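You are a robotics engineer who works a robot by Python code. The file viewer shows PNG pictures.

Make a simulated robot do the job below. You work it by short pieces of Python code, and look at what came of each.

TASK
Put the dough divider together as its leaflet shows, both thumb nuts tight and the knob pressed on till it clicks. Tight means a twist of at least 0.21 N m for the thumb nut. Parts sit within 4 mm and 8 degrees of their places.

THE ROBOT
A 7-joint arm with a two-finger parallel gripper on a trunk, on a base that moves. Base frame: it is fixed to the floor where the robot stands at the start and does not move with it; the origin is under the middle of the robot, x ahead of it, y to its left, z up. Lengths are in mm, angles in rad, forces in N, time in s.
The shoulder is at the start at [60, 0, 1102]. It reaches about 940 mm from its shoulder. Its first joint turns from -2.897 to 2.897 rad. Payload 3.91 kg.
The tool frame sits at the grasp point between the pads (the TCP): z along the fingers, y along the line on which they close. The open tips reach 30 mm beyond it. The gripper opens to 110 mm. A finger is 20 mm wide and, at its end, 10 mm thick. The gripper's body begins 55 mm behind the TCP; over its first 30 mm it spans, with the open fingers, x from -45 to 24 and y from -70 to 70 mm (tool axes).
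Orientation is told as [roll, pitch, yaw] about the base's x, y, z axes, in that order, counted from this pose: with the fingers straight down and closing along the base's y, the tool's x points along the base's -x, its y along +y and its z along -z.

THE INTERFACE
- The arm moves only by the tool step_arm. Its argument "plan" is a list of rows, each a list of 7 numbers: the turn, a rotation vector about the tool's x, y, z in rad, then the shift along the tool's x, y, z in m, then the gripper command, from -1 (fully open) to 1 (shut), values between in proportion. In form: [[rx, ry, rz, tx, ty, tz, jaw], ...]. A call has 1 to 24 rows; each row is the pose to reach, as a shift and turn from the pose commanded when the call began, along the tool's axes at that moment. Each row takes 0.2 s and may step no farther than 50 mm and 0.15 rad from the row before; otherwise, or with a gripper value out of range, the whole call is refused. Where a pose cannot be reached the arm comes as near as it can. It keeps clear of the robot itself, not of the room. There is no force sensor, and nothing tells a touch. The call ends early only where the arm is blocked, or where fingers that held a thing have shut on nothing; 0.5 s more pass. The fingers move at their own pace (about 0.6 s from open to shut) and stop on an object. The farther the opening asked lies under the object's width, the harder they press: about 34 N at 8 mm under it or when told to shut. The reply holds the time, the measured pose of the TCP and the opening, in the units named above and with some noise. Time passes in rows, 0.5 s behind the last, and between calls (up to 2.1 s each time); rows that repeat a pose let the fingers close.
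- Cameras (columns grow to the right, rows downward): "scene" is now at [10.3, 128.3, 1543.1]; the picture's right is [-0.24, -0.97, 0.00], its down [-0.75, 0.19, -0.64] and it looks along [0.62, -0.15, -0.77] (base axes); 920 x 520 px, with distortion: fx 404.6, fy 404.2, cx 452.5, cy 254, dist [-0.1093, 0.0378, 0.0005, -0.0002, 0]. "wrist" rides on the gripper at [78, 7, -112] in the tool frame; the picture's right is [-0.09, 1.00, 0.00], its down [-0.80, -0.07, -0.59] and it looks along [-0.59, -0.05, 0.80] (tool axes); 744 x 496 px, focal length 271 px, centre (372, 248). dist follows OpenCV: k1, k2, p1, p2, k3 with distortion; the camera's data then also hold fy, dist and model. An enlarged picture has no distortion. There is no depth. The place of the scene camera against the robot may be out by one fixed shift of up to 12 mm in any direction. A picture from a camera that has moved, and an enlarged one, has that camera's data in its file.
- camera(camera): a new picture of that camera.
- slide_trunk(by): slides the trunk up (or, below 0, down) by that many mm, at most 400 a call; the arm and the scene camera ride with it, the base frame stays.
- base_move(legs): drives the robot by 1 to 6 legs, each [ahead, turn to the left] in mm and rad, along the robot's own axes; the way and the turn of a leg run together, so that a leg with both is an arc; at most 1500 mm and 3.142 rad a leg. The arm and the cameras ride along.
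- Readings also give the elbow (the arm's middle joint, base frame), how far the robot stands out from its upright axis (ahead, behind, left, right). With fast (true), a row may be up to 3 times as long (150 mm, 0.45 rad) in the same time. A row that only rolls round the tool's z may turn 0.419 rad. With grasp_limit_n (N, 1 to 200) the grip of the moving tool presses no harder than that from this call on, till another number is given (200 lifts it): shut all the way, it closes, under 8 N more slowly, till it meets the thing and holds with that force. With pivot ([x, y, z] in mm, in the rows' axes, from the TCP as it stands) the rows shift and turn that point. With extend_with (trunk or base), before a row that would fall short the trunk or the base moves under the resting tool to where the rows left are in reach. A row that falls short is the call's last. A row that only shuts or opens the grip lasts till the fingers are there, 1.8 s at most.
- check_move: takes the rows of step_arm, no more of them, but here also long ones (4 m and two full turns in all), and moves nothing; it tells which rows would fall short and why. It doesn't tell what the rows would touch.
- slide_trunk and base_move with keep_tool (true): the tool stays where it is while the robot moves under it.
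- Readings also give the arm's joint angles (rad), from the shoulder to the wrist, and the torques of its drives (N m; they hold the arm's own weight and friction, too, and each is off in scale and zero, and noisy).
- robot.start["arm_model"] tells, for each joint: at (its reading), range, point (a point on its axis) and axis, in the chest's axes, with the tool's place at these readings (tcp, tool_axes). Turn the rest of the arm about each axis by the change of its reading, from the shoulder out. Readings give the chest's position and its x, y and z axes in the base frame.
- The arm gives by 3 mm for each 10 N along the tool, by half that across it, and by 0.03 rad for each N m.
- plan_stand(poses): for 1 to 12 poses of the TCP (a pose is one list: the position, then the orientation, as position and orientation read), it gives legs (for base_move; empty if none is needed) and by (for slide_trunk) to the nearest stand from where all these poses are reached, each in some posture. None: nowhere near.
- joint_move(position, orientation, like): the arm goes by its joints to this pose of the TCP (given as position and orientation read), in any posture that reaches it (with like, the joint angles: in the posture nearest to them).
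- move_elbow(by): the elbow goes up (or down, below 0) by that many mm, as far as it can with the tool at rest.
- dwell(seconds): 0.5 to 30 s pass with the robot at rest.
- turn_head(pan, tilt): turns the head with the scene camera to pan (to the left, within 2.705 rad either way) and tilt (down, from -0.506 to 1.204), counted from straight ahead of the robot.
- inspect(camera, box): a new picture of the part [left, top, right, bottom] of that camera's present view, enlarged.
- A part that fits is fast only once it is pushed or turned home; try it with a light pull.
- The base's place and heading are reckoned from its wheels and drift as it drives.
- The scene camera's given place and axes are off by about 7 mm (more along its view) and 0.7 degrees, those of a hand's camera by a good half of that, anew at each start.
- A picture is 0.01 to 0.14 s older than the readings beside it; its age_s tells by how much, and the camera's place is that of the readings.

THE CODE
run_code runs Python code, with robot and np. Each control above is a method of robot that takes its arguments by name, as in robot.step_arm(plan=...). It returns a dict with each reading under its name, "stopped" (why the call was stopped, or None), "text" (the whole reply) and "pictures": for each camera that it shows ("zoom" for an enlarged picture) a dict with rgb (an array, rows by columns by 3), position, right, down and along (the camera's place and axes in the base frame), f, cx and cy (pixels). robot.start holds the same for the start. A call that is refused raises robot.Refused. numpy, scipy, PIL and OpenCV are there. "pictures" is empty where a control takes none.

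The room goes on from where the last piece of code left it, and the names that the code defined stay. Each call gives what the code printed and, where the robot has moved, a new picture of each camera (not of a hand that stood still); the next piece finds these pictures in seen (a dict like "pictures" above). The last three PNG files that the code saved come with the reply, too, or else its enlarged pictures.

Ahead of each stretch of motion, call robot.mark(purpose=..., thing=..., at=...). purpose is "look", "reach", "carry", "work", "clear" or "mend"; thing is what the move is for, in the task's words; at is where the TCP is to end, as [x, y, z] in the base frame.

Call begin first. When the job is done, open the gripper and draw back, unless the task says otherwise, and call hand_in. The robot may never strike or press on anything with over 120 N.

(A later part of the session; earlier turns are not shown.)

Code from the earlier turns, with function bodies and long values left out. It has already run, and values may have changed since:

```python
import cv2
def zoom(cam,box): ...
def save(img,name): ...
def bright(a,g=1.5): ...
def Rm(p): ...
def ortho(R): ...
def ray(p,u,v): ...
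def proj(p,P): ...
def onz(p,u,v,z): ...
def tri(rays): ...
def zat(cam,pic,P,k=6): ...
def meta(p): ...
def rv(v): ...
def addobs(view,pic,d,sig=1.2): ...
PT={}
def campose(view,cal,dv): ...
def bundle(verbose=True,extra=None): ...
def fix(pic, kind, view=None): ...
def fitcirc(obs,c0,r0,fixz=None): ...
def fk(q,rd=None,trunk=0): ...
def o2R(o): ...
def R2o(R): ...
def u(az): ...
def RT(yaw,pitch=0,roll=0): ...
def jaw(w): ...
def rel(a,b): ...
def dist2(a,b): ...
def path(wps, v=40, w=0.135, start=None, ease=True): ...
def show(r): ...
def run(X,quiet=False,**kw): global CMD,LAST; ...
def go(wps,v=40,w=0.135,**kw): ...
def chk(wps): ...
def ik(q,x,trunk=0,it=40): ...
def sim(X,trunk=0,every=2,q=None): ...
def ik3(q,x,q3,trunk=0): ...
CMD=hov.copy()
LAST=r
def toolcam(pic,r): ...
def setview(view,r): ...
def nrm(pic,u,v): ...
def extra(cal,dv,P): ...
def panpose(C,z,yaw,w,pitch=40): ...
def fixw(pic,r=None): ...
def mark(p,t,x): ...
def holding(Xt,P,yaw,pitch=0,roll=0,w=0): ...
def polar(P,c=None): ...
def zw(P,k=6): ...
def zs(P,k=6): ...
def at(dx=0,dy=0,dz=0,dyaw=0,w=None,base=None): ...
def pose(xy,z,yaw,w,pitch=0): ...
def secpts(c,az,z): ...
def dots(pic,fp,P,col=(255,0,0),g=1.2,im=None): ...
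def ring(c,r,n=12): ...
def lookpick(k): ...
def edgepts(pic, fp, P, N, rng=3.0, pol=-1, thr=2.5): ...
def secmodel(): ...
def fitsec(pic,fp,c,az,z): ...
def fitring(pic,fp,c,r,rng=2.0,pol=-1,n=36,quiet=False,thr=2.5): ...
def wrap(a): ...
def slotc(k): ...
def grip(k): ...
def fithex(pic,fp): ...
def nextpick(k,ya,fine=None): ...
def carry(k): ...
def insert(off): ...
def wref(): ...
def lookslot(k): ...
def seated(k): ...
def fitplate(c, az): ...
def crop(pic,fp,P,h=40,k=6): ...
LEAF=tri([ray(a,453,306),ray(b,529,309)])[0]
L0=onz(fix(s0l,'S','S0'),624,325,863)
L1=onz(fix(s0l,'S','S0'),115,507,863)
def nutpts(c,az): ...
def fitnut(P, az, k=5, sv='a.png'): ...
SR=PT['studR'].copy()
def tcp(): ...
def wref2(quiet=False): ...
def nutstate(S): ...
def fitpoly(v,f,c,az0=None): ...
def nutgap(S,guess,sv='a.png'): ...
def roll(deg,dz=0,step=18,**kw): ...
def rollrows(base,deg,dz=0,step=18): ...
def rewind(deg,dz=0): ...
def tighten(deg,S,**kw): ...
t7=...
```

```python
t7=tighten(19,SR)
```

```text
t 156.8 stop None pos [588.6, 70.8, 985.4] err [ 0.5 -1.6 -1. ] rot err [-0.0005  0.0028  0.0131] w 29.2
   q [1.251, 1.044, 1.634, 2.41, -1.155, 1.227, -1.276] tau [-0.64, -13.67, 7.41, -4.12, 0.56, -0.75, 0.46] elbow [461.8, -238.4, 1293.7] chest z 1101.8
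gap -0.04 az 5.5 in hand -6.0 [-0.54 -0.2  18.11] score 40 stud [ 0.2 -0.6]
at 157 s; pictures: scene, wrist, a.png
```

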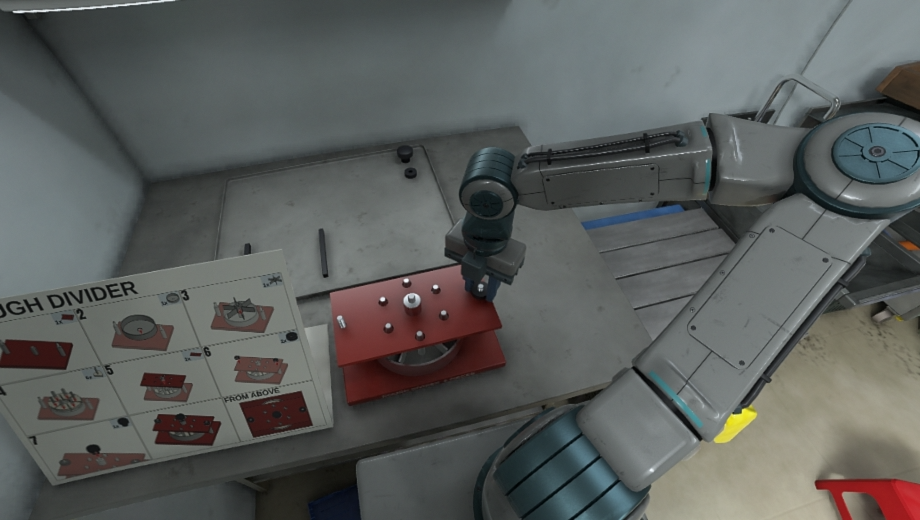

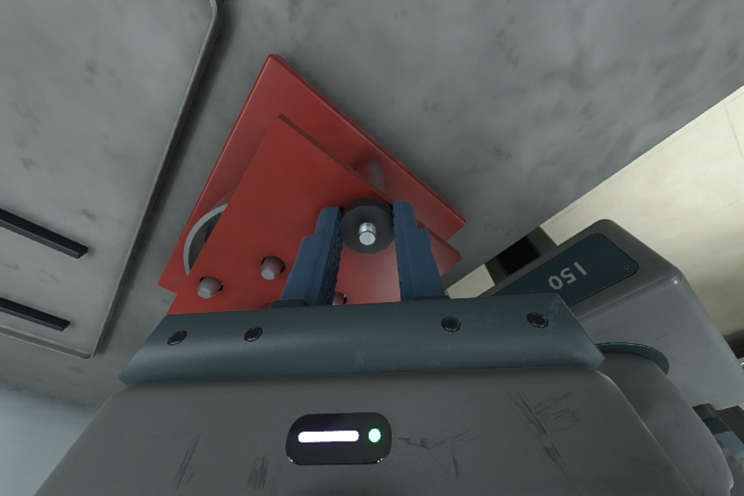

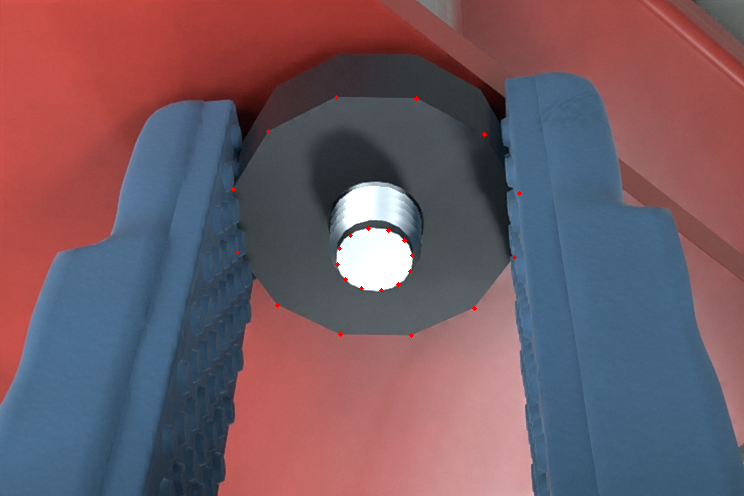

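```python
def boxpts(x,y,z,s=6):
    g=[np.linspace(a,b,max(2,int(abs(b-a)/s)+1)) for a,b in (x,y,z)];return np.array(np.meshgrid(*g)).reshape(3,-1).T
def cylpts(r,z0,z1):return np.array([[r*np.cos(t),r*np.sin(t),z] for t in np.linspace(0,6.28,40) for z in np.linspace(z0,z1,12)])
PARTS=dict(fing=boxpts((-11,11),(-40,40),(-55,30)),rail=boxpts((-24,24),(-68,68),(-105,-55)),motor=boxpts((-47,-24),(-20,20),(-102,-55)),
 flange=cylpts(45,-100,-135),fork=cylpts(58,-135,-250),cam=boxpts((66,110),(-12,30),(-145,-98)),arm=boxpts((30,80),(-6,18),(-150,-115)))
HP=np.vstack(list(PARTS.values()));HNm=np.concatenate([[k_]*len(v_) for k_,v_ in PARTS.items()])
e1=(L1-L0)/np.linalg.norm(L1-L0);e2=LEAF-L0;e2-=e1*(e2@e1);LH=np.linalg.norm(e2);e2/=LH;e3=np.cross(e1,e2);e3*=np.sign(e3[0])
def leafclear(x):
    P=x[:3]+HP@RT(*x[3:6]).T-LEAF;a,b,c=P@e1,P@e2,P@e3
    d=np.sqrt(np.minimum(a,0)**2+np.maximum(b,0)**2+(np.maximum(c-5,0)+np.minimum(c,0))**2);i=d.argmin();return round(float(d[i]),0),HNm[i]
SL=PT['studL'].copy();NT=np.array([-2,0,25.])
for th in (30,35,40):
    print(th,[(ph,*leafclear(holding(NT,[SL[0],SL[1],964],ph,th))) for ph in range(-180,91,15)])
# check the hand model in the scene picture
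z=zs([588,72,1090],2.6);fz=fix(z,'S');p,R=tcp();im=z['rgb'].copy()
for k_,P in PARTS.items():cv2.polylines(im,[cv2.convexHull(proj(fz,p+P@R.T).astype(np.int32))],True,(255,255,0),1)
save(im,'a.png')
for ph in range(-180,91,30):
    x=holding(NT,[SL[0],SL[1],964],ph,35);w_=x[:3]-205*RT(*x[3:6])[:,2];print(ph,np.linalg.norm(w_-[270.6,30.9,1102]).round(0),end='; ')
```

```text
30 [(-180, 0.0, np.str_('fing')), (-165, 2.0, np.str_('rail')), (-150, 11.0, np.str_('fing')), (-135, 13.0, np.str_('cam')), (-120, 13.0, np.str_('cam')), (-105, 14.0, np.str_('cam')), (-90, 11.0, np.str_('cam')), (-75, 6.0, np.str_('cam')), (-60, 7.0, np.str_('cam')), (-45, 12.0, np.str_('cam')), (-30, 14.0, np.str_('cam')), (-15, 15.0, np.str_('cam')), (0, 15.0, np.str_('cam')), (15, 10.0, np.str_('fork')), (30, 1.0, np.str_('fork')), (45, 0.0, np.str_('rail')), (60, 0.0, np.str_('rail')), (75, 0.0, np.str_('fing')), (90, 0.0, np.str_('fing'))]
35 [(-180, 0.0, np.str_('fing')), (-165, 5.0, np.str_('fing')), (-150, 12.0, np.str_('fing')), (-135, 18.0, np.str_('fing')), (-120, 23.0, np.str_('fing')), (-105, 27.0, np.str_('fing')), (-90, 26.0, np.str_('cam')), (-75, 20.0, np.str_('cam')), (-60, 14.0, np.str_('cam')), (-45, 15.0, np.str_('cam')), (-30, 17.0, np.str_('cam')), (-15, 17.0, np.str_('cam')), (0, 15.0, np.str_('cam')), (15, 11.0, np.str_('cam')), (30, 8.0, np.str_('cam')), (45, 0.0, np.str_('rail')), (60, 0.0, np.str_('rail')), (75, 0.0, np.str_('fing')), (90, 0.0, np.str_('fing'))]
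40 [(-180, 0.0, np.str_('fing')), (-165, 6.0, np.str_('fing')), (-150, 13.0, np.str_('fing')), (-135, 19.0, np.str_('fing')), (-120, 24.0, np.str_('fing')), (-105, 27.0, np.str_('fing')), (-90, 30.0, np.str_('fing')), (-75, 34.0, np.str_('cam')), (-60, 27.0, np.str_('cam')), (-45, 21.0, np.str_('cam')), (-30, 20.0, np.str_('cam')), (-15, 18.0, np.str_('cam')), (0, 16.0, np.str_('cam')), (15, 10.0, np.str_('cam')), (30, 1.0, np.str_('cam')), (45, 1.0, np.str_('cam')), (60, 0.0, np.str_('rail')), (75, 0.0, np.str_('rail')), (90, 0.0, np.str_('fing'))]
-180 306.0; -150 261.0; -120 262.0; -90 308.0; -60 373.0; -30 436.0; 0 484.0; 30 510.0; 60 509.0; 90 483.0;
at 157 s; pictures: a.png
```

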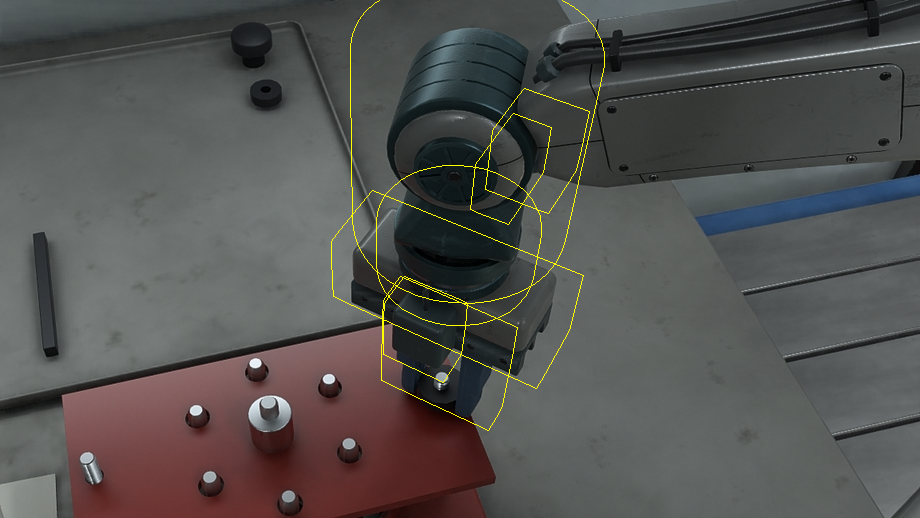

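```python
TH=37;NT=np.array([-3,0,26.5]);N1=PT['nut1'].copy();YN=169.2
a=at(w=44);b=at(dz=36,w=44)
wps=[b,[760,120,1020,156,14,0,46],holding(NT,[N1[0]-25,N1[1]-5,935],YN-1,TH-2,0,46),holding(NT,[*N1[:2],898],YN,TH,0,46)]
X=[a]+list(path(wps,v=[20,40,42,22],start=a))
q=sim(X,every=4);chk(wps+[holding(NT,[*N1[:2],873.7],YN,TH,0,46)])
w2=[holding(NT,[*N1[:2],915],YN,TH),holding(NT,[900,200,1030],150,TH),holding(NT,[680,230,1120],60,TH),holding(NT,[570,250,1130],-20,TH)]
q=sim(path(w2,start=X[-1]),q=q,every=4)
chk(wps+w2)
```

```text
[588.  72. 986. 146.   0.   0.  44.] [ 1.25  1.04  1.64  2.41 -1.16  1.22 -1.26] el [ 461. -238. 1297.] wr [ 588.   72. 1191.]
[ 654.   90. 1022.  150.    5.    0.   45.] [ 1.13  1.    1.63  2.22 -1.16  1.3  -1.38] el [ 487. -207. 1309.] wr [ 638.  100. 1226.]
[ 808.  136. 1015.  159.   18.    0.   46.] [ 0.8   1.05  1.41  1.83 -1.43  1.29 -1.57] el [ 565. -133. 1284.] wr [ 747.  159. 1210.]
[958. 188. 969. 167.  34.   0.  46.] [ 0.5   1.22  1.22  1.41 -1.76  1.14 -1.74] el [ 626.  -50. 1219.] wr [ 847.  213. 1140.]
[998. 197. 921. 169.  37.   0.  46.] [ 0.42  1.33  1.15  1.26 -1.87  1.04 -1.76] el [ 642.  -25. 1178.] wr [ 877.  220. 1085.]
every row is in reach
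[998. 197. 926. 169.  37.   0.  25.] [ 0.42  1.32  1.16  1.26 -1.86  1.05 -1.77] el [ 641.  -25. 1181.] wr [ 877.  220. 1090.]
[ 914.  204. 1034.  156.   37.    0.    0.] [ 0.46  1.09  1.25  1.51 -1.72  1.33 -1.47] el [ 610.  -32. 1267.] wr [ 802.  255. 1197.]
[ 816.  218. 1094.  126.   37.    0.    0.] [ 0.37  0.95  1.28  1.55 -1.47  1.71 -0.98] el [ 589.    6. 1313.] wr [ 743.  318. 1258.]
[ 751.  232. 1125.   96.   37.    0.    0.] [ 0.26  0.92  1.26  1.45 -1.19  1.97 -0.52] el [ 583.   40. 1323.] wr [ 737.  355. 1289.]
[ 698.  241. 1141.   66.   37.    0.    0.] [ 0.24  0.89  1.23  1.39 -0.84  2.07 -0.01] el [ 577.   46. 1330.] wr [ 747.  354. 1305.]
[ 650.  243. 1148.   37.   37.    0.    0.] [ 0.33  0.82  1.19  1.46 -0.48  1.96  0.47] el [ 561.   22. 1352.] wr [ 749.  317. 1311.]
[ 610.  245. 1152.    7.   37.    0.    0.] [ 0.49  0.68  1.17  1.63 -0.17  1.72  0.83] el [ 522.  -14. 1387.] wr [ 733.  259. 1315.]
[ 583.  245. 1153.  -20.   37.    0.    0.] [0.68 0.52 1.19 1.82 0.08 1.45 1.04] el [ 465.  -37. 1425.] wr [ 699.  203. 1317.]
every row is in reach
at 157 s; pictures: scene, wrist
```

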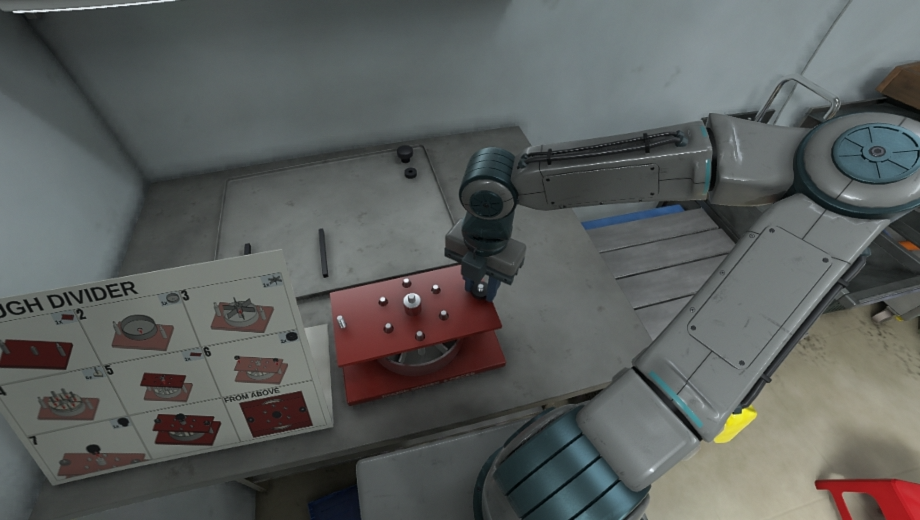

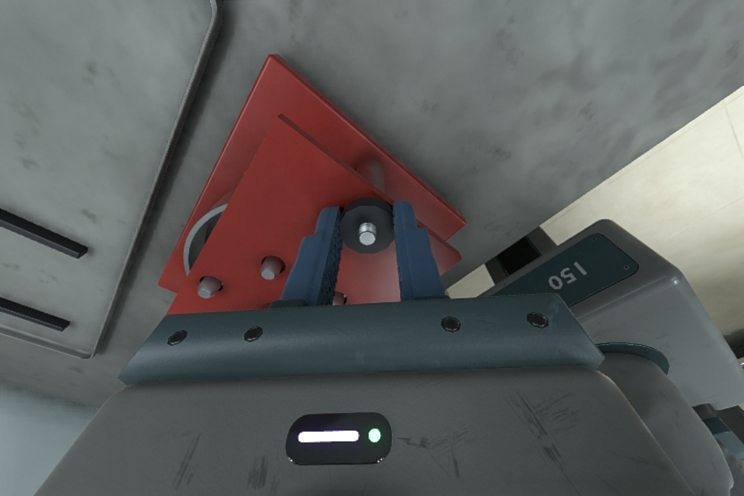

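```python
mark('clear','thumb nut',b);run(X[:3],quiet=True);mark('reach','thumb nut',holding(NT,[*N1[:2],873.7],YN,TH));run(X[3:])
setview('W23',LAST);v=zw(N1,4);f=fixw(v);c=fitring(v,f,N1,5.28,2.5,pol=0,thr=1);print(c-N1,fitpoly(v,f,c))
save(dots(v,f,nutpts(c,11.7),g=1.6),'a.png')
V23k=zw([1070,207,890],3.5);R23_=LAST;save(bright(V23k['rgb'],1.6),'b.png')
```

```text
t 161.0 stop None pos [998.8, 198.0, 920.1] err [ 1.   0.8 -0.9] rot err [-0.0007  0.005  -0.0013] w 44.1
   q [0.412, 1.332, 1.148, 1.25, -1.859, 1.045, -1.766] tau [0.59, -25.95, 7.38, -3.01, -0.64, -0.23, 0.01] elbow [640.6, -21.4, 1178.7] chest z 1102.1
ring [1010.59  194.16  878.77] r 4.56 n 34 mad 0.1
[-0.4688 -0.4711  0.    ] (np.int64(60), array([1011.3678,  194.6005,   11.9827]))
at 161 s; pictures: scene, wrist, a.png, b.png
```

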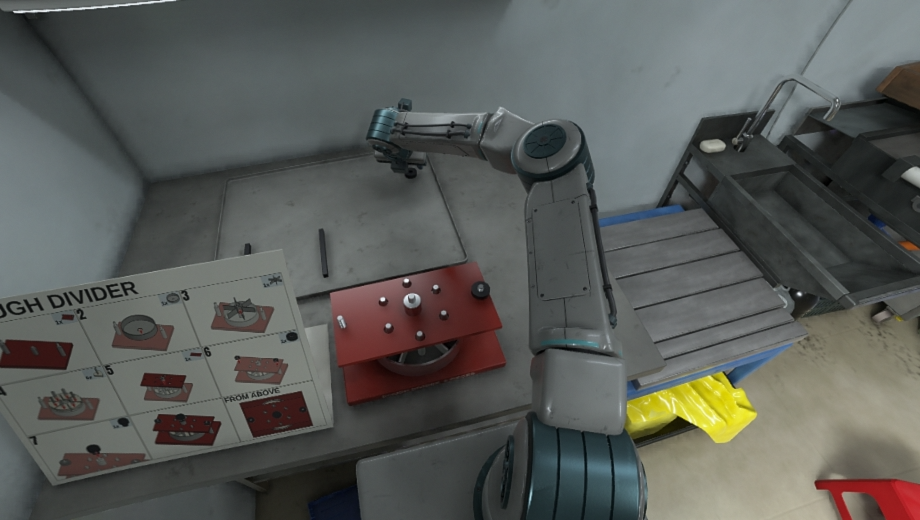

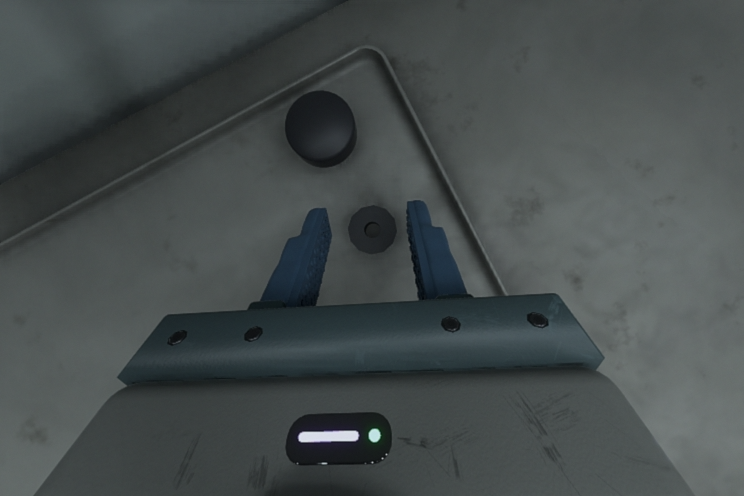

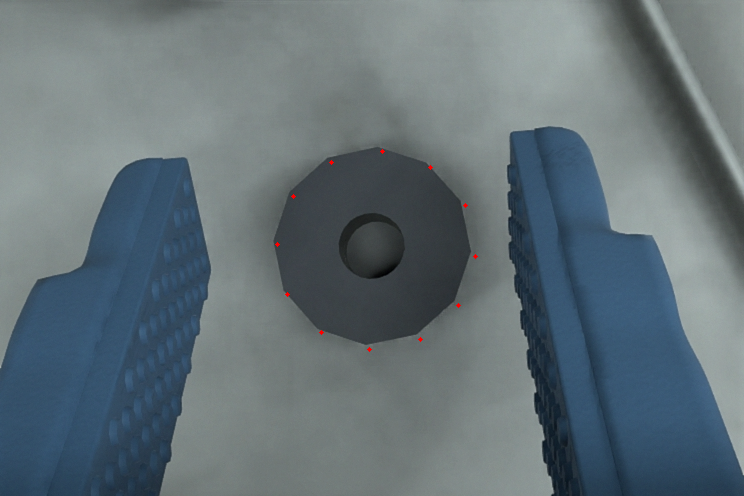

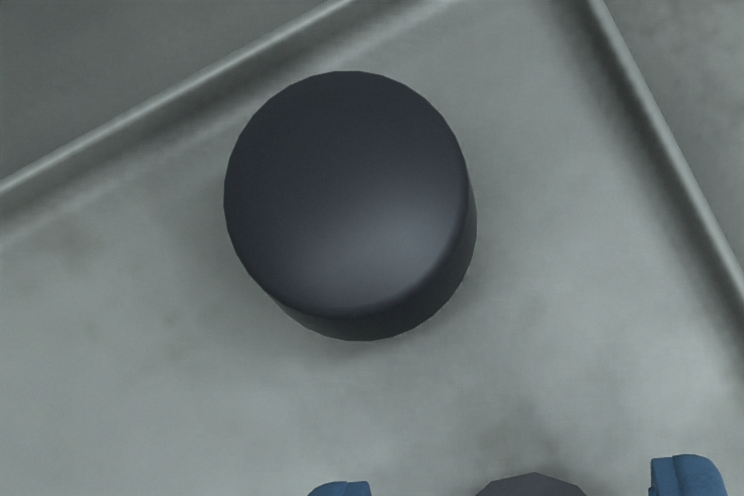

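```python
g=holding(NT,[N1[0]-0.3,N1[1]-0.4,874.2],YN,TH,0,46)
r=run(list(path([g],v=10))+[at(w=0,base=g)])
v=zw(N1,5);f=fixw(v);sc,x=fitpoly(v,f,N1);print(sc,x);p,R=tcp();c=np.r_[x[:2],N1[2]];n1T=R.T@(c-p);print(n1T,'disc centre',R.T@(c-[0,0,5]-p))
save(dots(v,f,nutpts(c,x[2]),g=1.6),'a.png')
DT=140;YS=4.2
w2=[at(dz=35),holding(n1T,[930,190,1000],150,26),holding(n1T,[740,205,1080],75,14),holding(n1T,[620,240,1150],15,32),holding(n1T,[SL[0]+25,SL[1]-32,1010+DT],YS,TH)]
X=path(w2,v=[20,40,42,42,30]);q=sim(X,every=4);print(len(X),min(leafclear(x_) for x_ in X))
print([leafclear(at(dz=-d_,base=X[-1])) for d_ in range(0,DT+1,20)])
hv=holding(n1T,[SL[0],SL[1],993.5],YS,TH);X2=path([hv],v=10,start=at(dz=-DT,base=X[-1]));print([leafclear(x_) for x_ in X2])
sw=[holding(n1T,[SL[0],SL[1],970],YS-a_,TH) for a_ in np.arange(0,136,7.5)];print([leafclear(x_)[0] for x_ in sw])
q=sim(list(X2)+sw,trunk=-DT,q=q,every=4)
```

```text
t 163.2 stop None pos [998.3, 196.6, 896.5] err [ 0.8 -0.2 -0.7] rot err [-0.0007  0.005  -0.0003] w 28.8
   q [0.403, 1.356, 1.115, 1.25, -1.883, 1.016, -1.737] tau [-0.41, -25.3, 7.08, -3.54, -0.57, -0.07, -0.06] elbow [643.6, -22.7, 1166.0] chest z 1102.0
42 [1011.7276  194.2722   11.8107]
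[ 0.3216 -0.2619 22.3548] disc centre [-2.6684 -0.2699 26.3623]
[997. 197. 908. 169.  37.   0.   0.] [ 0.41  1.34  1.13  1.26 -1.87  1.02 -1.74] el [ 643.  -23. 1174.] wr [ 876.  220. 1072.]
[ 932.  195. 1012.  153.   27.    0.    0.] [ 0.44  1.16  1.26  1.34 -1.58  1.34 -1.61] el [ 622.  -28. 1242.] wr [ 848.  237. 1195.]
[ 847.  198. 1059.  123.   19.    0.    0.] [ 0.46  1.06  1.32  1.43 -1.32  1.58 -1.1 ] el [ 604.  -29. 1281.] wr [ 810.  255. 1252.]
[ 779.  205. 1085.   93.   15.    0.    0.] [ 0.51  0.97  1.37  1.52 -1.09  1.65 -0.54] el [ 585.  -37. 1310.] wr [ 776.  258. 1283.]
[ 719.  215. 1117.   63.   15.    0.    0.] [ 0.53  0.86  1.37  1.58 -0.85  1.68  0.  ] el [ 559.  -35. 1345.] wr [ 744.  262. 1315.]
[ 674.  228. 1156.   34.   24.    0.    0.] [ 0.47  0.77  1.29  1.51 -0.56  1.81  0.46] el [ 543.  -13. 1367.] wr [ 745.  275. 1343.]
[ 595.  260. 1168.    7.   36.    0.    0.] [ 0.5   0.68  1.26  1.63 -0.18  1.72  0.9 ] el [ 519.  -15. 1389.] wr [ 714.  274. 1335.]
[ 580.  266. 1168.    4.   37.    0.    0.] [ 0.51  0.67  1.27  1.67 -0.13  1.68  0.95] el [ 514.  -15. 1393.] wr [ 703.  275. 1331.]
26 (41.0, np.str_('fing'))
[(41.0, np.str_('fing')), (39.0, np.str_('fing')), (38.0, np.str_('fing')), (37.0, np.str_('fing')), (38.0, np.str_('rail')), (29.0, np.str_('rail')), (32.0, np.str_('rail')), (41.0, np.str_('rail'))]
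[(39.0, np.str_('rail')), (37.0, np.str_('rail')), (34.0, np.str_('rail')), (28.0, np.str_('cam')), (20.0, np.str_('cam')), (16.0, np.str_('cam'))]
[14.0, 16.0, 17.0, 18.0, 18.0, 18.0, 18.0, 18.0, 19.0, 21.0, 25.0, 28.0, 31.0, 29.0, 27.0, 26.0, 24.0, 22.0, 20.0]
[ 578.  270. 1026.    4.   37.    0.    0.] [ 0.5   0.67  1.27  1.68 -0.13  1.67  0.95] el [ 515.  -13. 1253.] wr [ 701.  279. 1190.]
[ 558.  295. 1013.    4.   37.    0.    0.] [ 0.44  0.67  1.26  1.71 -0.11  1.61  1.  ] el [ 519.    1. 1252.] wr [ 681.  304. 1177.]
[555. 295. 988. -11.  37.   0.   0.] [ 0.53  0.64  1.24  1.82 -0.03  1.41  1.11] el [ 506.  -17. 1260.] wr [ 676.  272. 1151.]
[552. 288. 988. -41.  37.   0.   0.] [0.77 0.46 1.28 2.01 0.22 1.12 1.29] el [ 441.  -39. 1297.] wr [ 645.  208. 1151.]
[546. 284. 988. -71.  37.   0.   0.] [1.16 0.2  1.5  2.22 0.59 0.87 1.37] el [ 346.  -13. 1334.] wr [ 587.  168. 1151.]
[ 539.  284.  988. -101.   37.    0.    0.] [1.8  0.25 2.24 2.4  0.55 0.49 1.91] el [ 297.  -43. 1336.] wr [ 516.  162. 1151.]
[ 533.  287.  988. -131.   37.    0.    0.] [2.45 0.24 3.02 2.49 0.15 0.26 2.9 ] el [ 240.  -15. 1340.] wr [ 452.  193. 1151.]
at 163 s; pictures: scene, wrist, a.png
```

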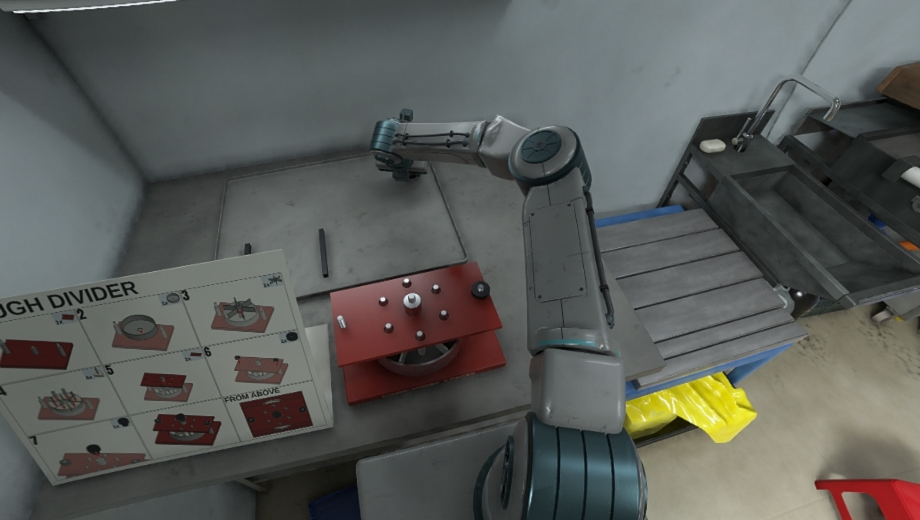

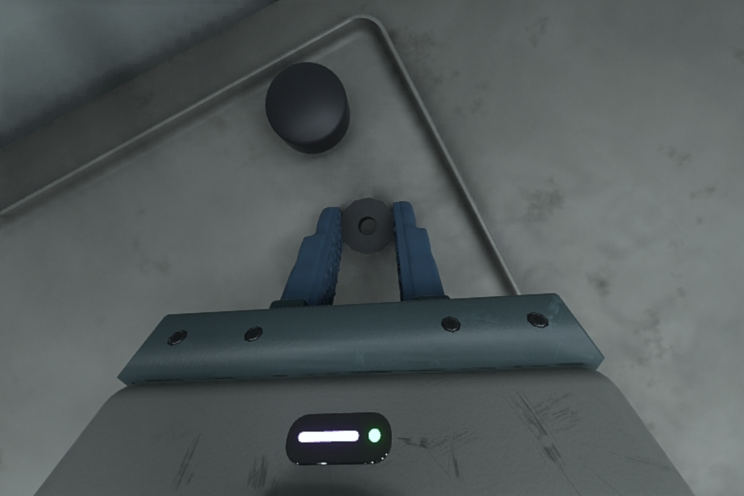

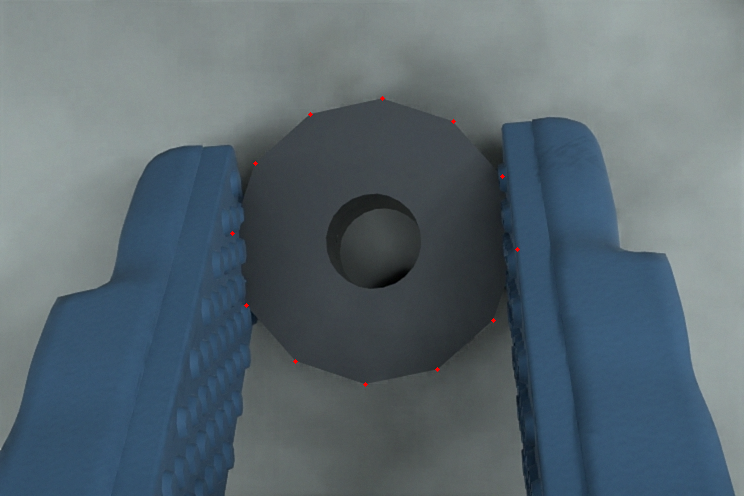

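```python
w2=[at(dz=35),holding(n1T,[930,190,985],150,26),holding(n1T,[760,205,1035],75,14),holding(n1T,[640,255,1030],13,32),holding(n1T,[SL[0]+25,SL[1]-22,1008],0,TH),holding(n1T,[SL[0],SL[1],993.5],YS,TH)]
X=path(w2,v=[20,40,42,42,30,12]);q=sim(X,every=6);print(len(X),min(leafclear(x_) for x_ in X))
print('A');sim(sw[:15],q=q,every=2)
print('B base back 110')
sh=np.r_[110*u(10.2),0,0,0,0]
q2=sim([X[-1]+sh*s for s in (.25,.5,.75,1)],q=q,every=9)
sim([x_+sh for x_ in sw],q=q2,every=2)
```

```text
[997. 197. 908. 169.  37.   0.   0.] [ 0.41  1.34  1.13  1.26 -1.87  1.02 -1.74] el [ 643.  -23. 1174.] wr [ 876.  220. 1072.]
[ 888.  195. 1020.  138.   23.    0.    0.] [ 0.45  1.13  1.28  1.4  -1.47  1.47 -1.34] el [ 616.  -28. 1256.] wr [ 829.  249. 1210.]
[ 794.  205. 1054.   92.   15.    0.    0.] [ 0.48  1.03  1.33  1.5  -1.14  1.63 -0.53] el [ 598.  -34. 1289.] wr [ 792.  257. 1252.]
[ 718.  227. 1055.   47.   19.    0.    0.] [ 0.45  0.95  1.27  1.57 -0.83  1.65  0.29] el [ 586.  -21. 1313.] wr [ 764.  276. 1249.]
[ 617.  266. 1040.    5.   35.    0.    0.] [ 0.46  0.93  1.2   1.72 -0.4   1.5   0.98] el [ 582.  -21. 1318.] wr [ 734.  276. 1208.]
[ 555.  298. 1011.    4.   37.    0.    0.] [ 0.39  0.94  1.2   1.86 -0.36  1.35  1.09] el [ 587.   -3. 1314.] wr [ 678.  307. 1175.]
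30 (16.0, np.str_('cam'))
A
[555. 298. 988.   4.  37.   0.   0.] [ 0.38  0.98  1.16  1.87 -0.4   1.31  1.08] el [ 595.    1. 1303.] wr [ 678.  307. 1151.]
[555. 295. 988. -11.  37.   0.   0.] [ 0.47  0.93  1.16  1.95 -0.32  1.15  1.22] el [ 583.  -25. 1316.] wr [ 676.  272. 1151.]
[554. 291. 988. -26.  37.   0.   0.] [ 0.55  0.88  1.16  2.04 -0.24  0.98  1.34] el [ 567.  -48. 1331.] wr [ 665.  238. 1151.]
[552. 288. 988. -41.  37.   0.   0.] [ 0.64  0.82  1.17  2.14 -0.16  0.79  1.46] el [ 546.  -66. 1349.] wr [ 645.  208. 1151.]
[550. 286. 988. -56.  37.   0.   0.] [ 0.71  0.76  1.18  2.25 -0.08  0.59  1.58] el [ 524.  -77. 1368.] wr [ 619.  184. 1151.]
[546. 284. 988. -71.  37.   0.   0.] [0.76 0.69 1.2  2.37 0.02 0.38 1.7 ] el [ 501.  -79. 1387.] wr [ 587.  168. 1151.]
[543. 284. 988. -86.  37.   0.   0.] [0.79 0.61 1.22 2.47 0.14 0.16 1.82] el [ 480.  -72. 1405.] wr [ 552.  160. 1151.]
[ 539.  284.  988. -101.   37.    0.    0.] [ 0.78  0.54  1.24  2.56  0.27 -0.05  1.96] el [ 461.  -56. 1422.] wr [ 516.  162. 1151.]
B base back 110
[ 582.  303. 1011.    4.   37.    0.    0.] [ 0.37  0.97  1.17  1.77 -0.38  1.4   1.06] el [ 595.    4. 1304.] wr [ 705.  312. 1175.]
[ 663.  318. 1011.    4.   37.    0.    0.] [ 0.27  1.07  1.11  1.44 -0.43  1.59  0.97] el [ 615.   34. 1269.] wr [ 787.  327. 1175.]
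[663. 318. 988.   4.  37.   0.   0.] [ 0.26  1.1   1.09  1.45 -0.45  1.55  0.96] el [ 620.   35. 1258.] wr [ 787.  327. 1151.]
[663. 314. 988. -11.  37.   0.   0.] [ 0.34  1.07  1.09  1.54 -0.37  1.4   1.13] el [ 614.    7. 1270.] wr [ 785.  291. 1151.]
[662. 311. 988. -26.  37.   0.   0.] [ 0.43  1.02  1.08  1.64 -0.29  1.22  1.28] el [ 603.  -20. 1286.] wr [ 773.  257. 1151.]
[660. 308. 988. -41.  37.   0.   0.] [ 0.51  0.96  1.08  1.76 -0.22  1.02  1.43] el [ 587.  -42. 1305.] wr [ 754.  227. 1151.]
[658. 305. 988. -56.  37.   0.   0.] [ 0.57  0.89  1.07  1.89 -0.15  0.8   1.58] el [ 568.  -57. 1326.] wr [ 727.  203. 1151.]
[655. 304. 988. -71.  37.   0.   0.] [ 0.62  0.81  1.06  2.02 -0.08  0.58  1.72] el [ 547.  -63. 1350.] wr [ 695.  187. 1151.]
[651. 303. 988. -86.  37.   0.   0.] [0.63 0.72 1.04 2.14 0.01 0.36 1.87] el [ 525.  -57. 1374.] wr [ 660.  180. 1151.]
[ 648.  303.  988. -101.   37.    0.    0.] [0.6  0.63 1.   2.24 0.12 0.15 2.02] el [ 503.  -38. 1398.] wr [ 624.  182. 1151.]
[ 644.  304.  988. -116.   37.    0.    0.] [ 0.5   0.52  0.92  2.32  0.26 -0.04  2.18] el [ 480.   -6. 1420.] wr [ 590.  193. 1151.]
[ 641.  306.  988. -131.   37.    0.    0.] [ 0.29  0.42  0.77  2.37  0.46 -0.19  2.32] el [ 455.   36. 1437.] wr [ 560.  213. 1151.]
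at 163 s; pictures: none, as the robot has not moved
```

```python
w2=[at(dz=35),holding(n1T,[930,190,985],146,28),holding(n1T,[760,205,1035],72,22),holding(n1T,[640,255,1028],18,32),holding(n1T,[SL[0]+20,SL[1]-18,1006],YS,TH)]
X=path(w2,v=[22,42,44,44,36],w=0.147);print(len(X),min(leafclear(x_) for x_ in X));q=sim(X,every=6)
mark('carry','thumb nut',hv);r=run(X)
z=zs([560,310,1080],3);fz=fix(z,'S');p,R=tcp();im=dots(z,fz,[LEAF-e2*s for s in range(0,200,20)])
for k_,P in PARTS.items():cv2.polylines(im,[cv2.convexHull(proj(fz,p+P@R.T).astype(np.int32))],True,(255,255,0),1)
save(im,'a.png')
w=robot.camera(camera='wrist')['pictures']['wrist'];save(dots(w,fixw(w),[LEAF-e2*s for s in range(10,300,10)]+[SL]),'b.png')
```

```text
24 (39.0, np.str_('rail'))
[997. 197. 909. 169.  37.   0.   0.] [ 0.41  1.34  1.13  1.26 -1.87  1.02 -1.74] el [ 643.  -23. 1174.] wr [ 876.  220. 1073.]
[ 887.  197. 1021.  132.   26.    0.    0.] [ 0.41  1.12  1.25  1.39 -1.5   1.51 -1.23] el [ 618.  -16. 1256.] wr [ 826.  263. 1205.]
[ 786.  209. 1054.   84.   22.    0.    0.] [ 0.4   1.04  1.28  1.44 -1.14  1.75 -0.37] el [ 604.   -7. 1286.] wr [ 795.  286. 1244.]
[ 696.  240. 1052.   35.   27.    0.    0.] [ 0.39  0.99  1.23  1.52 -0.72  1.74  0.5 ] el [ 597.   -3. 1300.] wr [ 773.  295. 1234.]
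[ 575.  280. 1024.    4.   37.    0.    0.] [ 0.45  0.95  1.23  1.83 -0.38  1.42  1.06] el [ 586.  -20. 1313.] wr [ 698.  289. 1187.]
t 168.5 stop None pos [575.1, 281.1, 1023.3] err [-0.1  0.7 -0.4] rot err [-0.0034  0.003  -0.0009] w 28.8
   q [0.421, 0.899, 1.166, 1.824, -0.332, 1.4, 1.011] tau [0.81, -17.24, 6.43, -4.66, 0.68, 0.44, -0.06] elbow [576.8, -8.4, 1327.2] chest z 1101.9
at 168 s; pictures: scene, wrist, a.png, b.png
```

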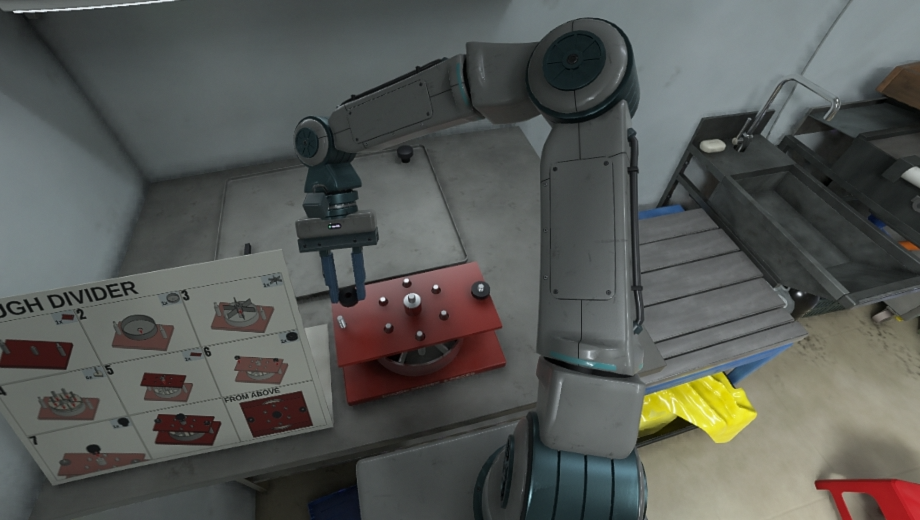

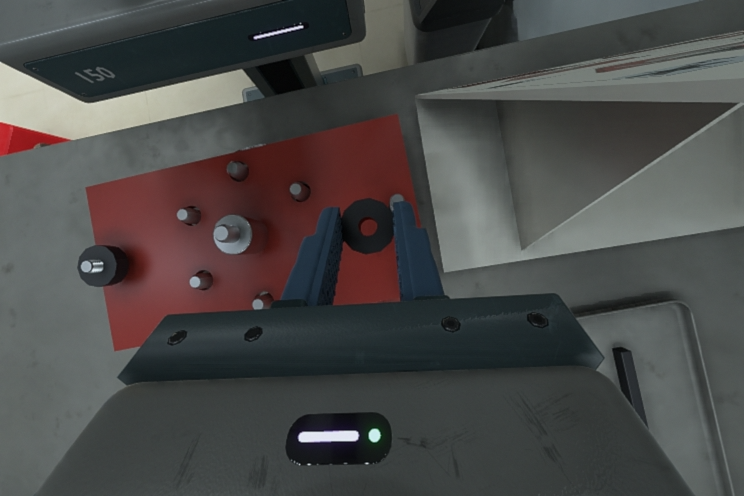

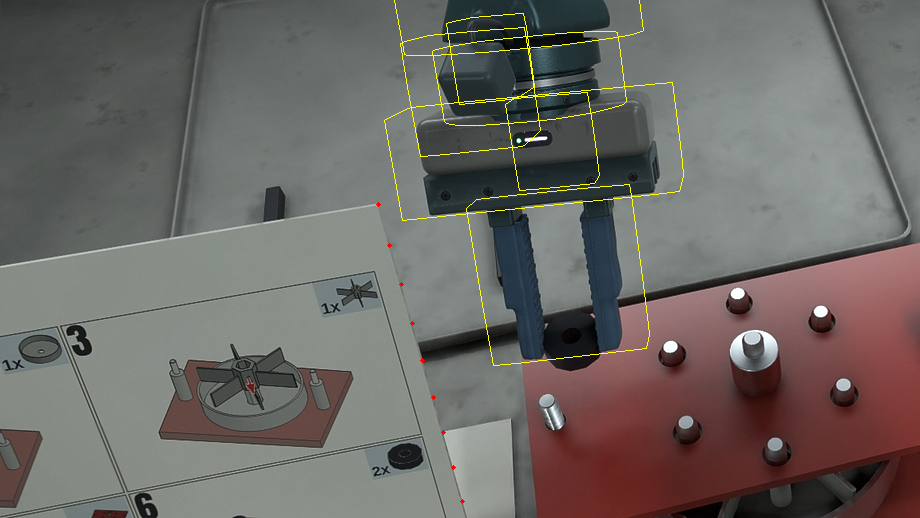

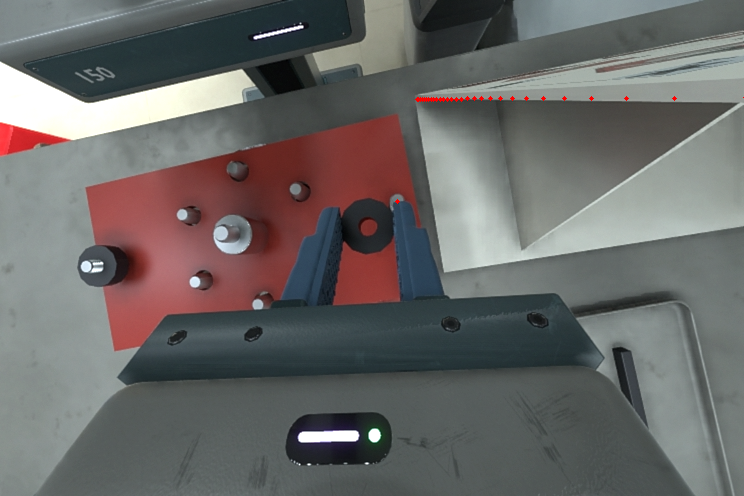

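```python
ref=wref2()
hv=holding(n1T,[SL[0]+ref[0]*0.5,SL[1]+ref[1]*0.5-0.4,993.5],YS,TH)
r=go([at(dz=5,base=hv),hv],v=[10,5])
def nutL(sv='a.png',az0=None):
    p,R=tcp();P=p+R@n1T;v=zw(P,5);f=fixw(v);sc,x=fitpoly(v,f,P,az0);c=np.r_[x[:2],P[2]]
    s=fitring(v,f,np.r_[c[:2],SL[2]],4,1.0,quiet=True,pol=0,thr=1.5)
    save(dots(v,f,np.vstack([nutpts(c,x[2]),ring(s,4)]),g=1.5),sv)
    print('nut-stud',(c-s).round(2),'az',round(x[2]%30,1),'in hand',round((x[2]-np.degrees(LAST['orientation'][2]))%30-15,1),'shift',(R.T@(c-p)-n1T).round(2),'score',sc,'stud',(s-SL)[:2].round(1));return c,s,x[2]
c,s,az=nutL();ref=wref2();print('by refs',c-ref-SL)
```

```text
refs ['pE', 'pB', 'pin'] shift [-0.26 -0.   -0.78] max res 0.21
t 169.7 stop None pos [553.7, 298.7, 1010.8] err [-1.4  0.7 -0.4] rot err [-0.0034  0.003   0.0001] w 28.8
   q [0.372, 0.904, 1.152, 1.859, -0.325, 1.339, 1.044] tau [0.34, -17.63, 6.25, -3.88, 0.6, 0.29, -0.04] elbow [580.9, 6.3, 1328.2] chest z 1101.9
nut-stud [-0.02  0.4  18.85] az 26.8 in hand 7.7 shift [-0.13  0.01 -0.1 ] score 44 stud [-1.4 -0.2]
refs ['pD', 'pB', 'pF', 'pin'] shift [-1.69 -0.21 -0.78] max res 0.25
by refs [ 0.262   0.4445 19.6284]
at 170 s; pictures: scene, wrist, a.png
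```

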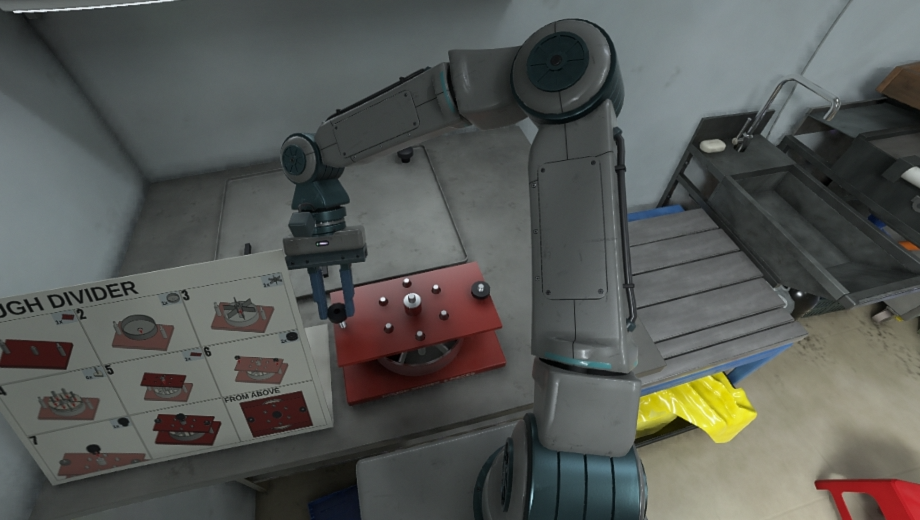

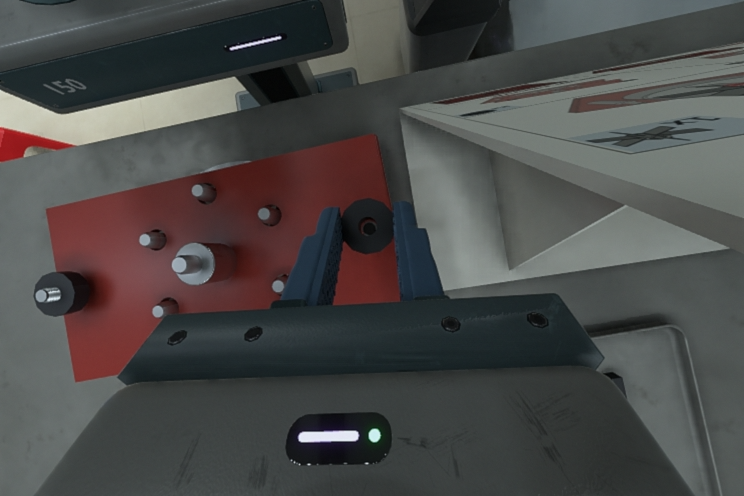

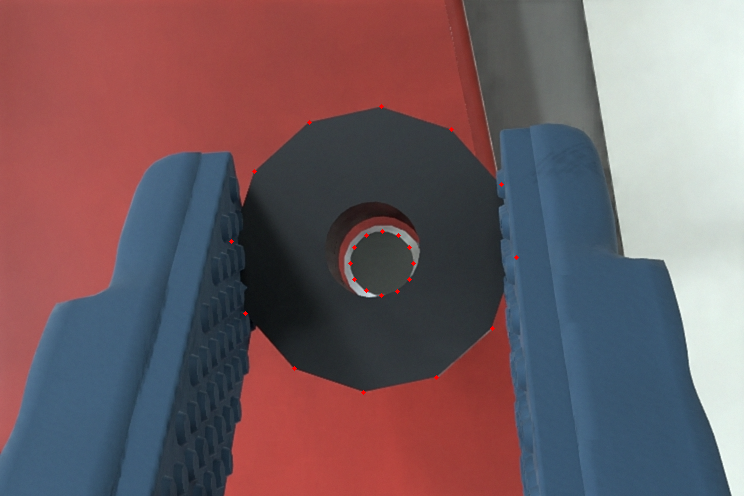

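```python
mark('work','thumb nut',at(dz=-27))
r=go([at(-0.1,-0.4,-2),at(-0.1,-0.4,-10)],v=3)
c,s,az=nutL('b.png')
if abs(r['position'][2]-CMD[2])<1.6 and np.linalg.norm((c-s)[:2])<1:
    r=go([at(dz=-12.5)],v=4);c,s,az=nutL('a.png');ref=wref2();print('gap',(c-ref-SL)[2]+7)
save(bright(zs(SL)['rgb'],1.4),'c.png')
```

```text
t 170.9 stop None pos [554.8, 297.5, 1001.1] err [-0.2 -0.1 -0.1] rot err [-0.0025  0.0011  0.0005] w 28.8
   q [0.365, 0.916, 1.136, 1.864, -0.335, 1.319, 1.042] tau [0.27, -17.06, 6.05, -3.9, 0.57, 0.27, -0.05] elbow [585.6, 7.6, 1318.9] chest z 1101.9
nut-stud [-0.02 -0.03  9.12] az 26.9 in hand 7.8 shift [-0.13  0.   -0.1 ] score 44 stud [-0.3 -0.9]
t 172.2 stop None pos [555.6, 298.4, 990.1] err [0.6 0.8 1.4] rot err [-0.0041  0.0019  0.0047] w 28.8
   q [0.354, 0.934, 1.115, 1.868, -0.349, 1.3, 1.037] tau [0.15, -16.81, 5.13, -3.51, 0.29, -0.01, -0.02] elbow [586.6, 6.8, 1315.8] chest z 1102.0
nut-stud [ 0.08  0.09 -1.86] az 26.6 in hand 7.3 shift [-0.06  0.01 -0.05] score 35 stud [ 0.3 -0.2]
refs ['pD', 'pB', 'pF', 'pin'] shift [ 0.56 -0.28  0.08] max res 0.15
gap 5.0568845732886984
at 172 s; pictures: scene, wrist, b.png, a.png, c.png
```

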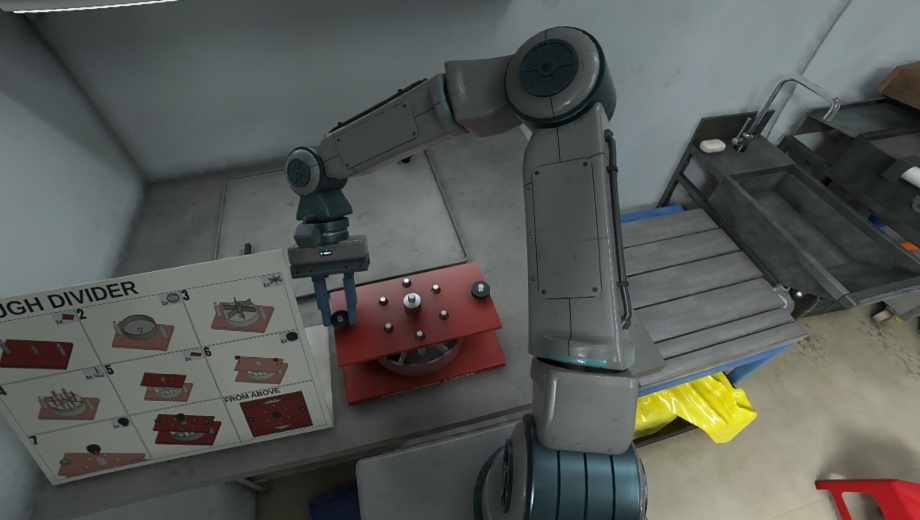

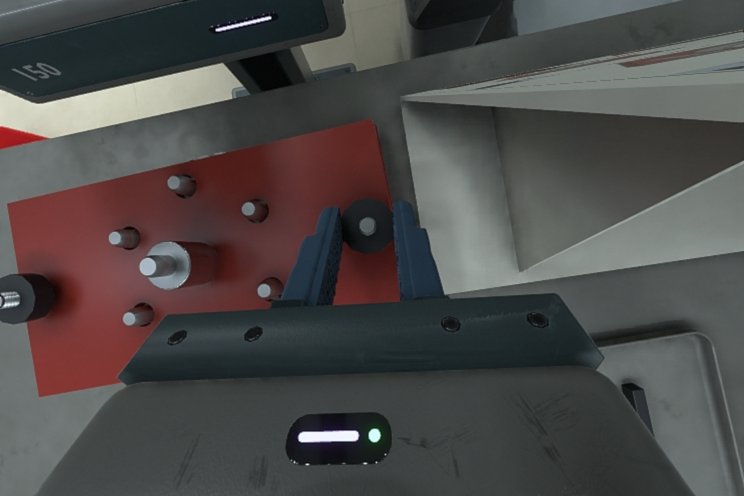

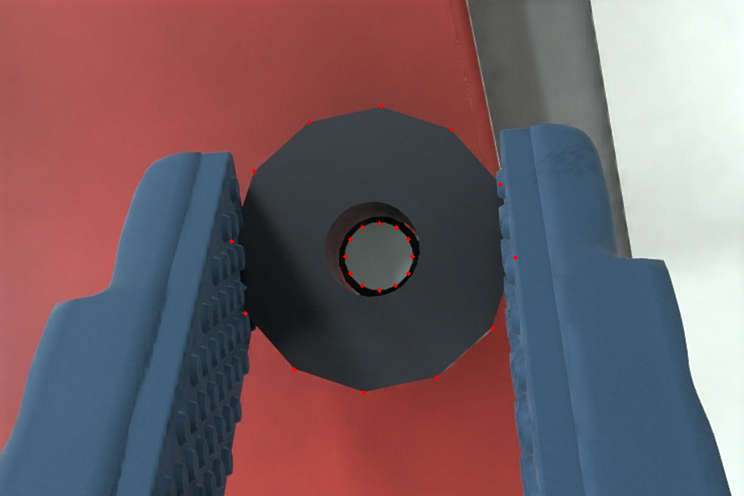

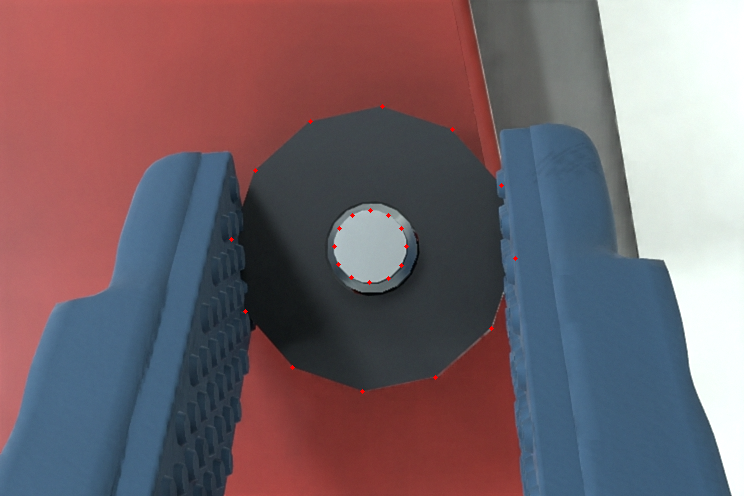

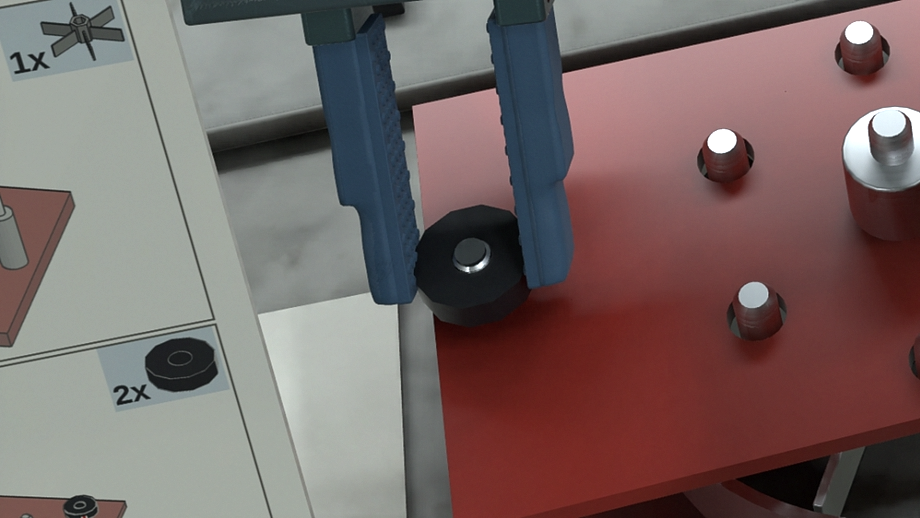

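```python
AX=CMD[:3]+RT(*CMD[3:6])@n1T;print(AX)
def sweep(y0,y1,z0,z1,w):
    n=int(np.ceil(abs(y1-y0)/8.5+0.35));st=np.ones(n)
    if n>3:st[0]=st[-1]=0.82
    s=np.cumsum(st)/st.sum();return [holding(n1T,[AX[0],AX[1],z0+(z1-z0)*a],y0+(y1-y0)*a,TH,0,w) for a in s]
ZN=AX[2]
r=run(sweep(YS,YS-90,ZN,ZN-0.1,0));ZN-=0.1
def gapS(sv='c.png'):
    z=zs(SL);f=fix(z,'S');s=fitring(z,f,SL,4,1.2,quiet=True,pol=0,thr=2);im=bright(z['rgb'],1.4)
    c=proj(f,SL)[0].round().astype(int);save(cv2.resize(im[c[1]-90:c[1]+110,c[0]-130:c[0]+130],None,fx=3,fy=3,interpolation=cv2.INTER_CUBIC),sv);return z,f,c
c,s,az=nutL();gapS()
```

```text
[541.3458 296.3644 971.    ]
t 174.8 stop None pos [543.1, 284.6, 989.4] err [0.5 1.9 0.8] rot err [ 0.0045 -0.0029  0.0001] w 28.8
   q [0.792, 0.599, 1.215, 2.471, 0.243, 0.168, 1.717] tau [1.25, -9.92, 2.64, -3.04, -0.04, 0.18, -0.07] elbow [476.6, -70.6, 1409.3] chest z 1102.1
nut-stud [-0.05 -0.48 -2.54] az 26.9 in hand 7.5 shift [-0.04  0.02 -0.03] score 42 stud [0.4 1.6]
at 175 s; pictures: scene, wrist, a.png, c.png
```

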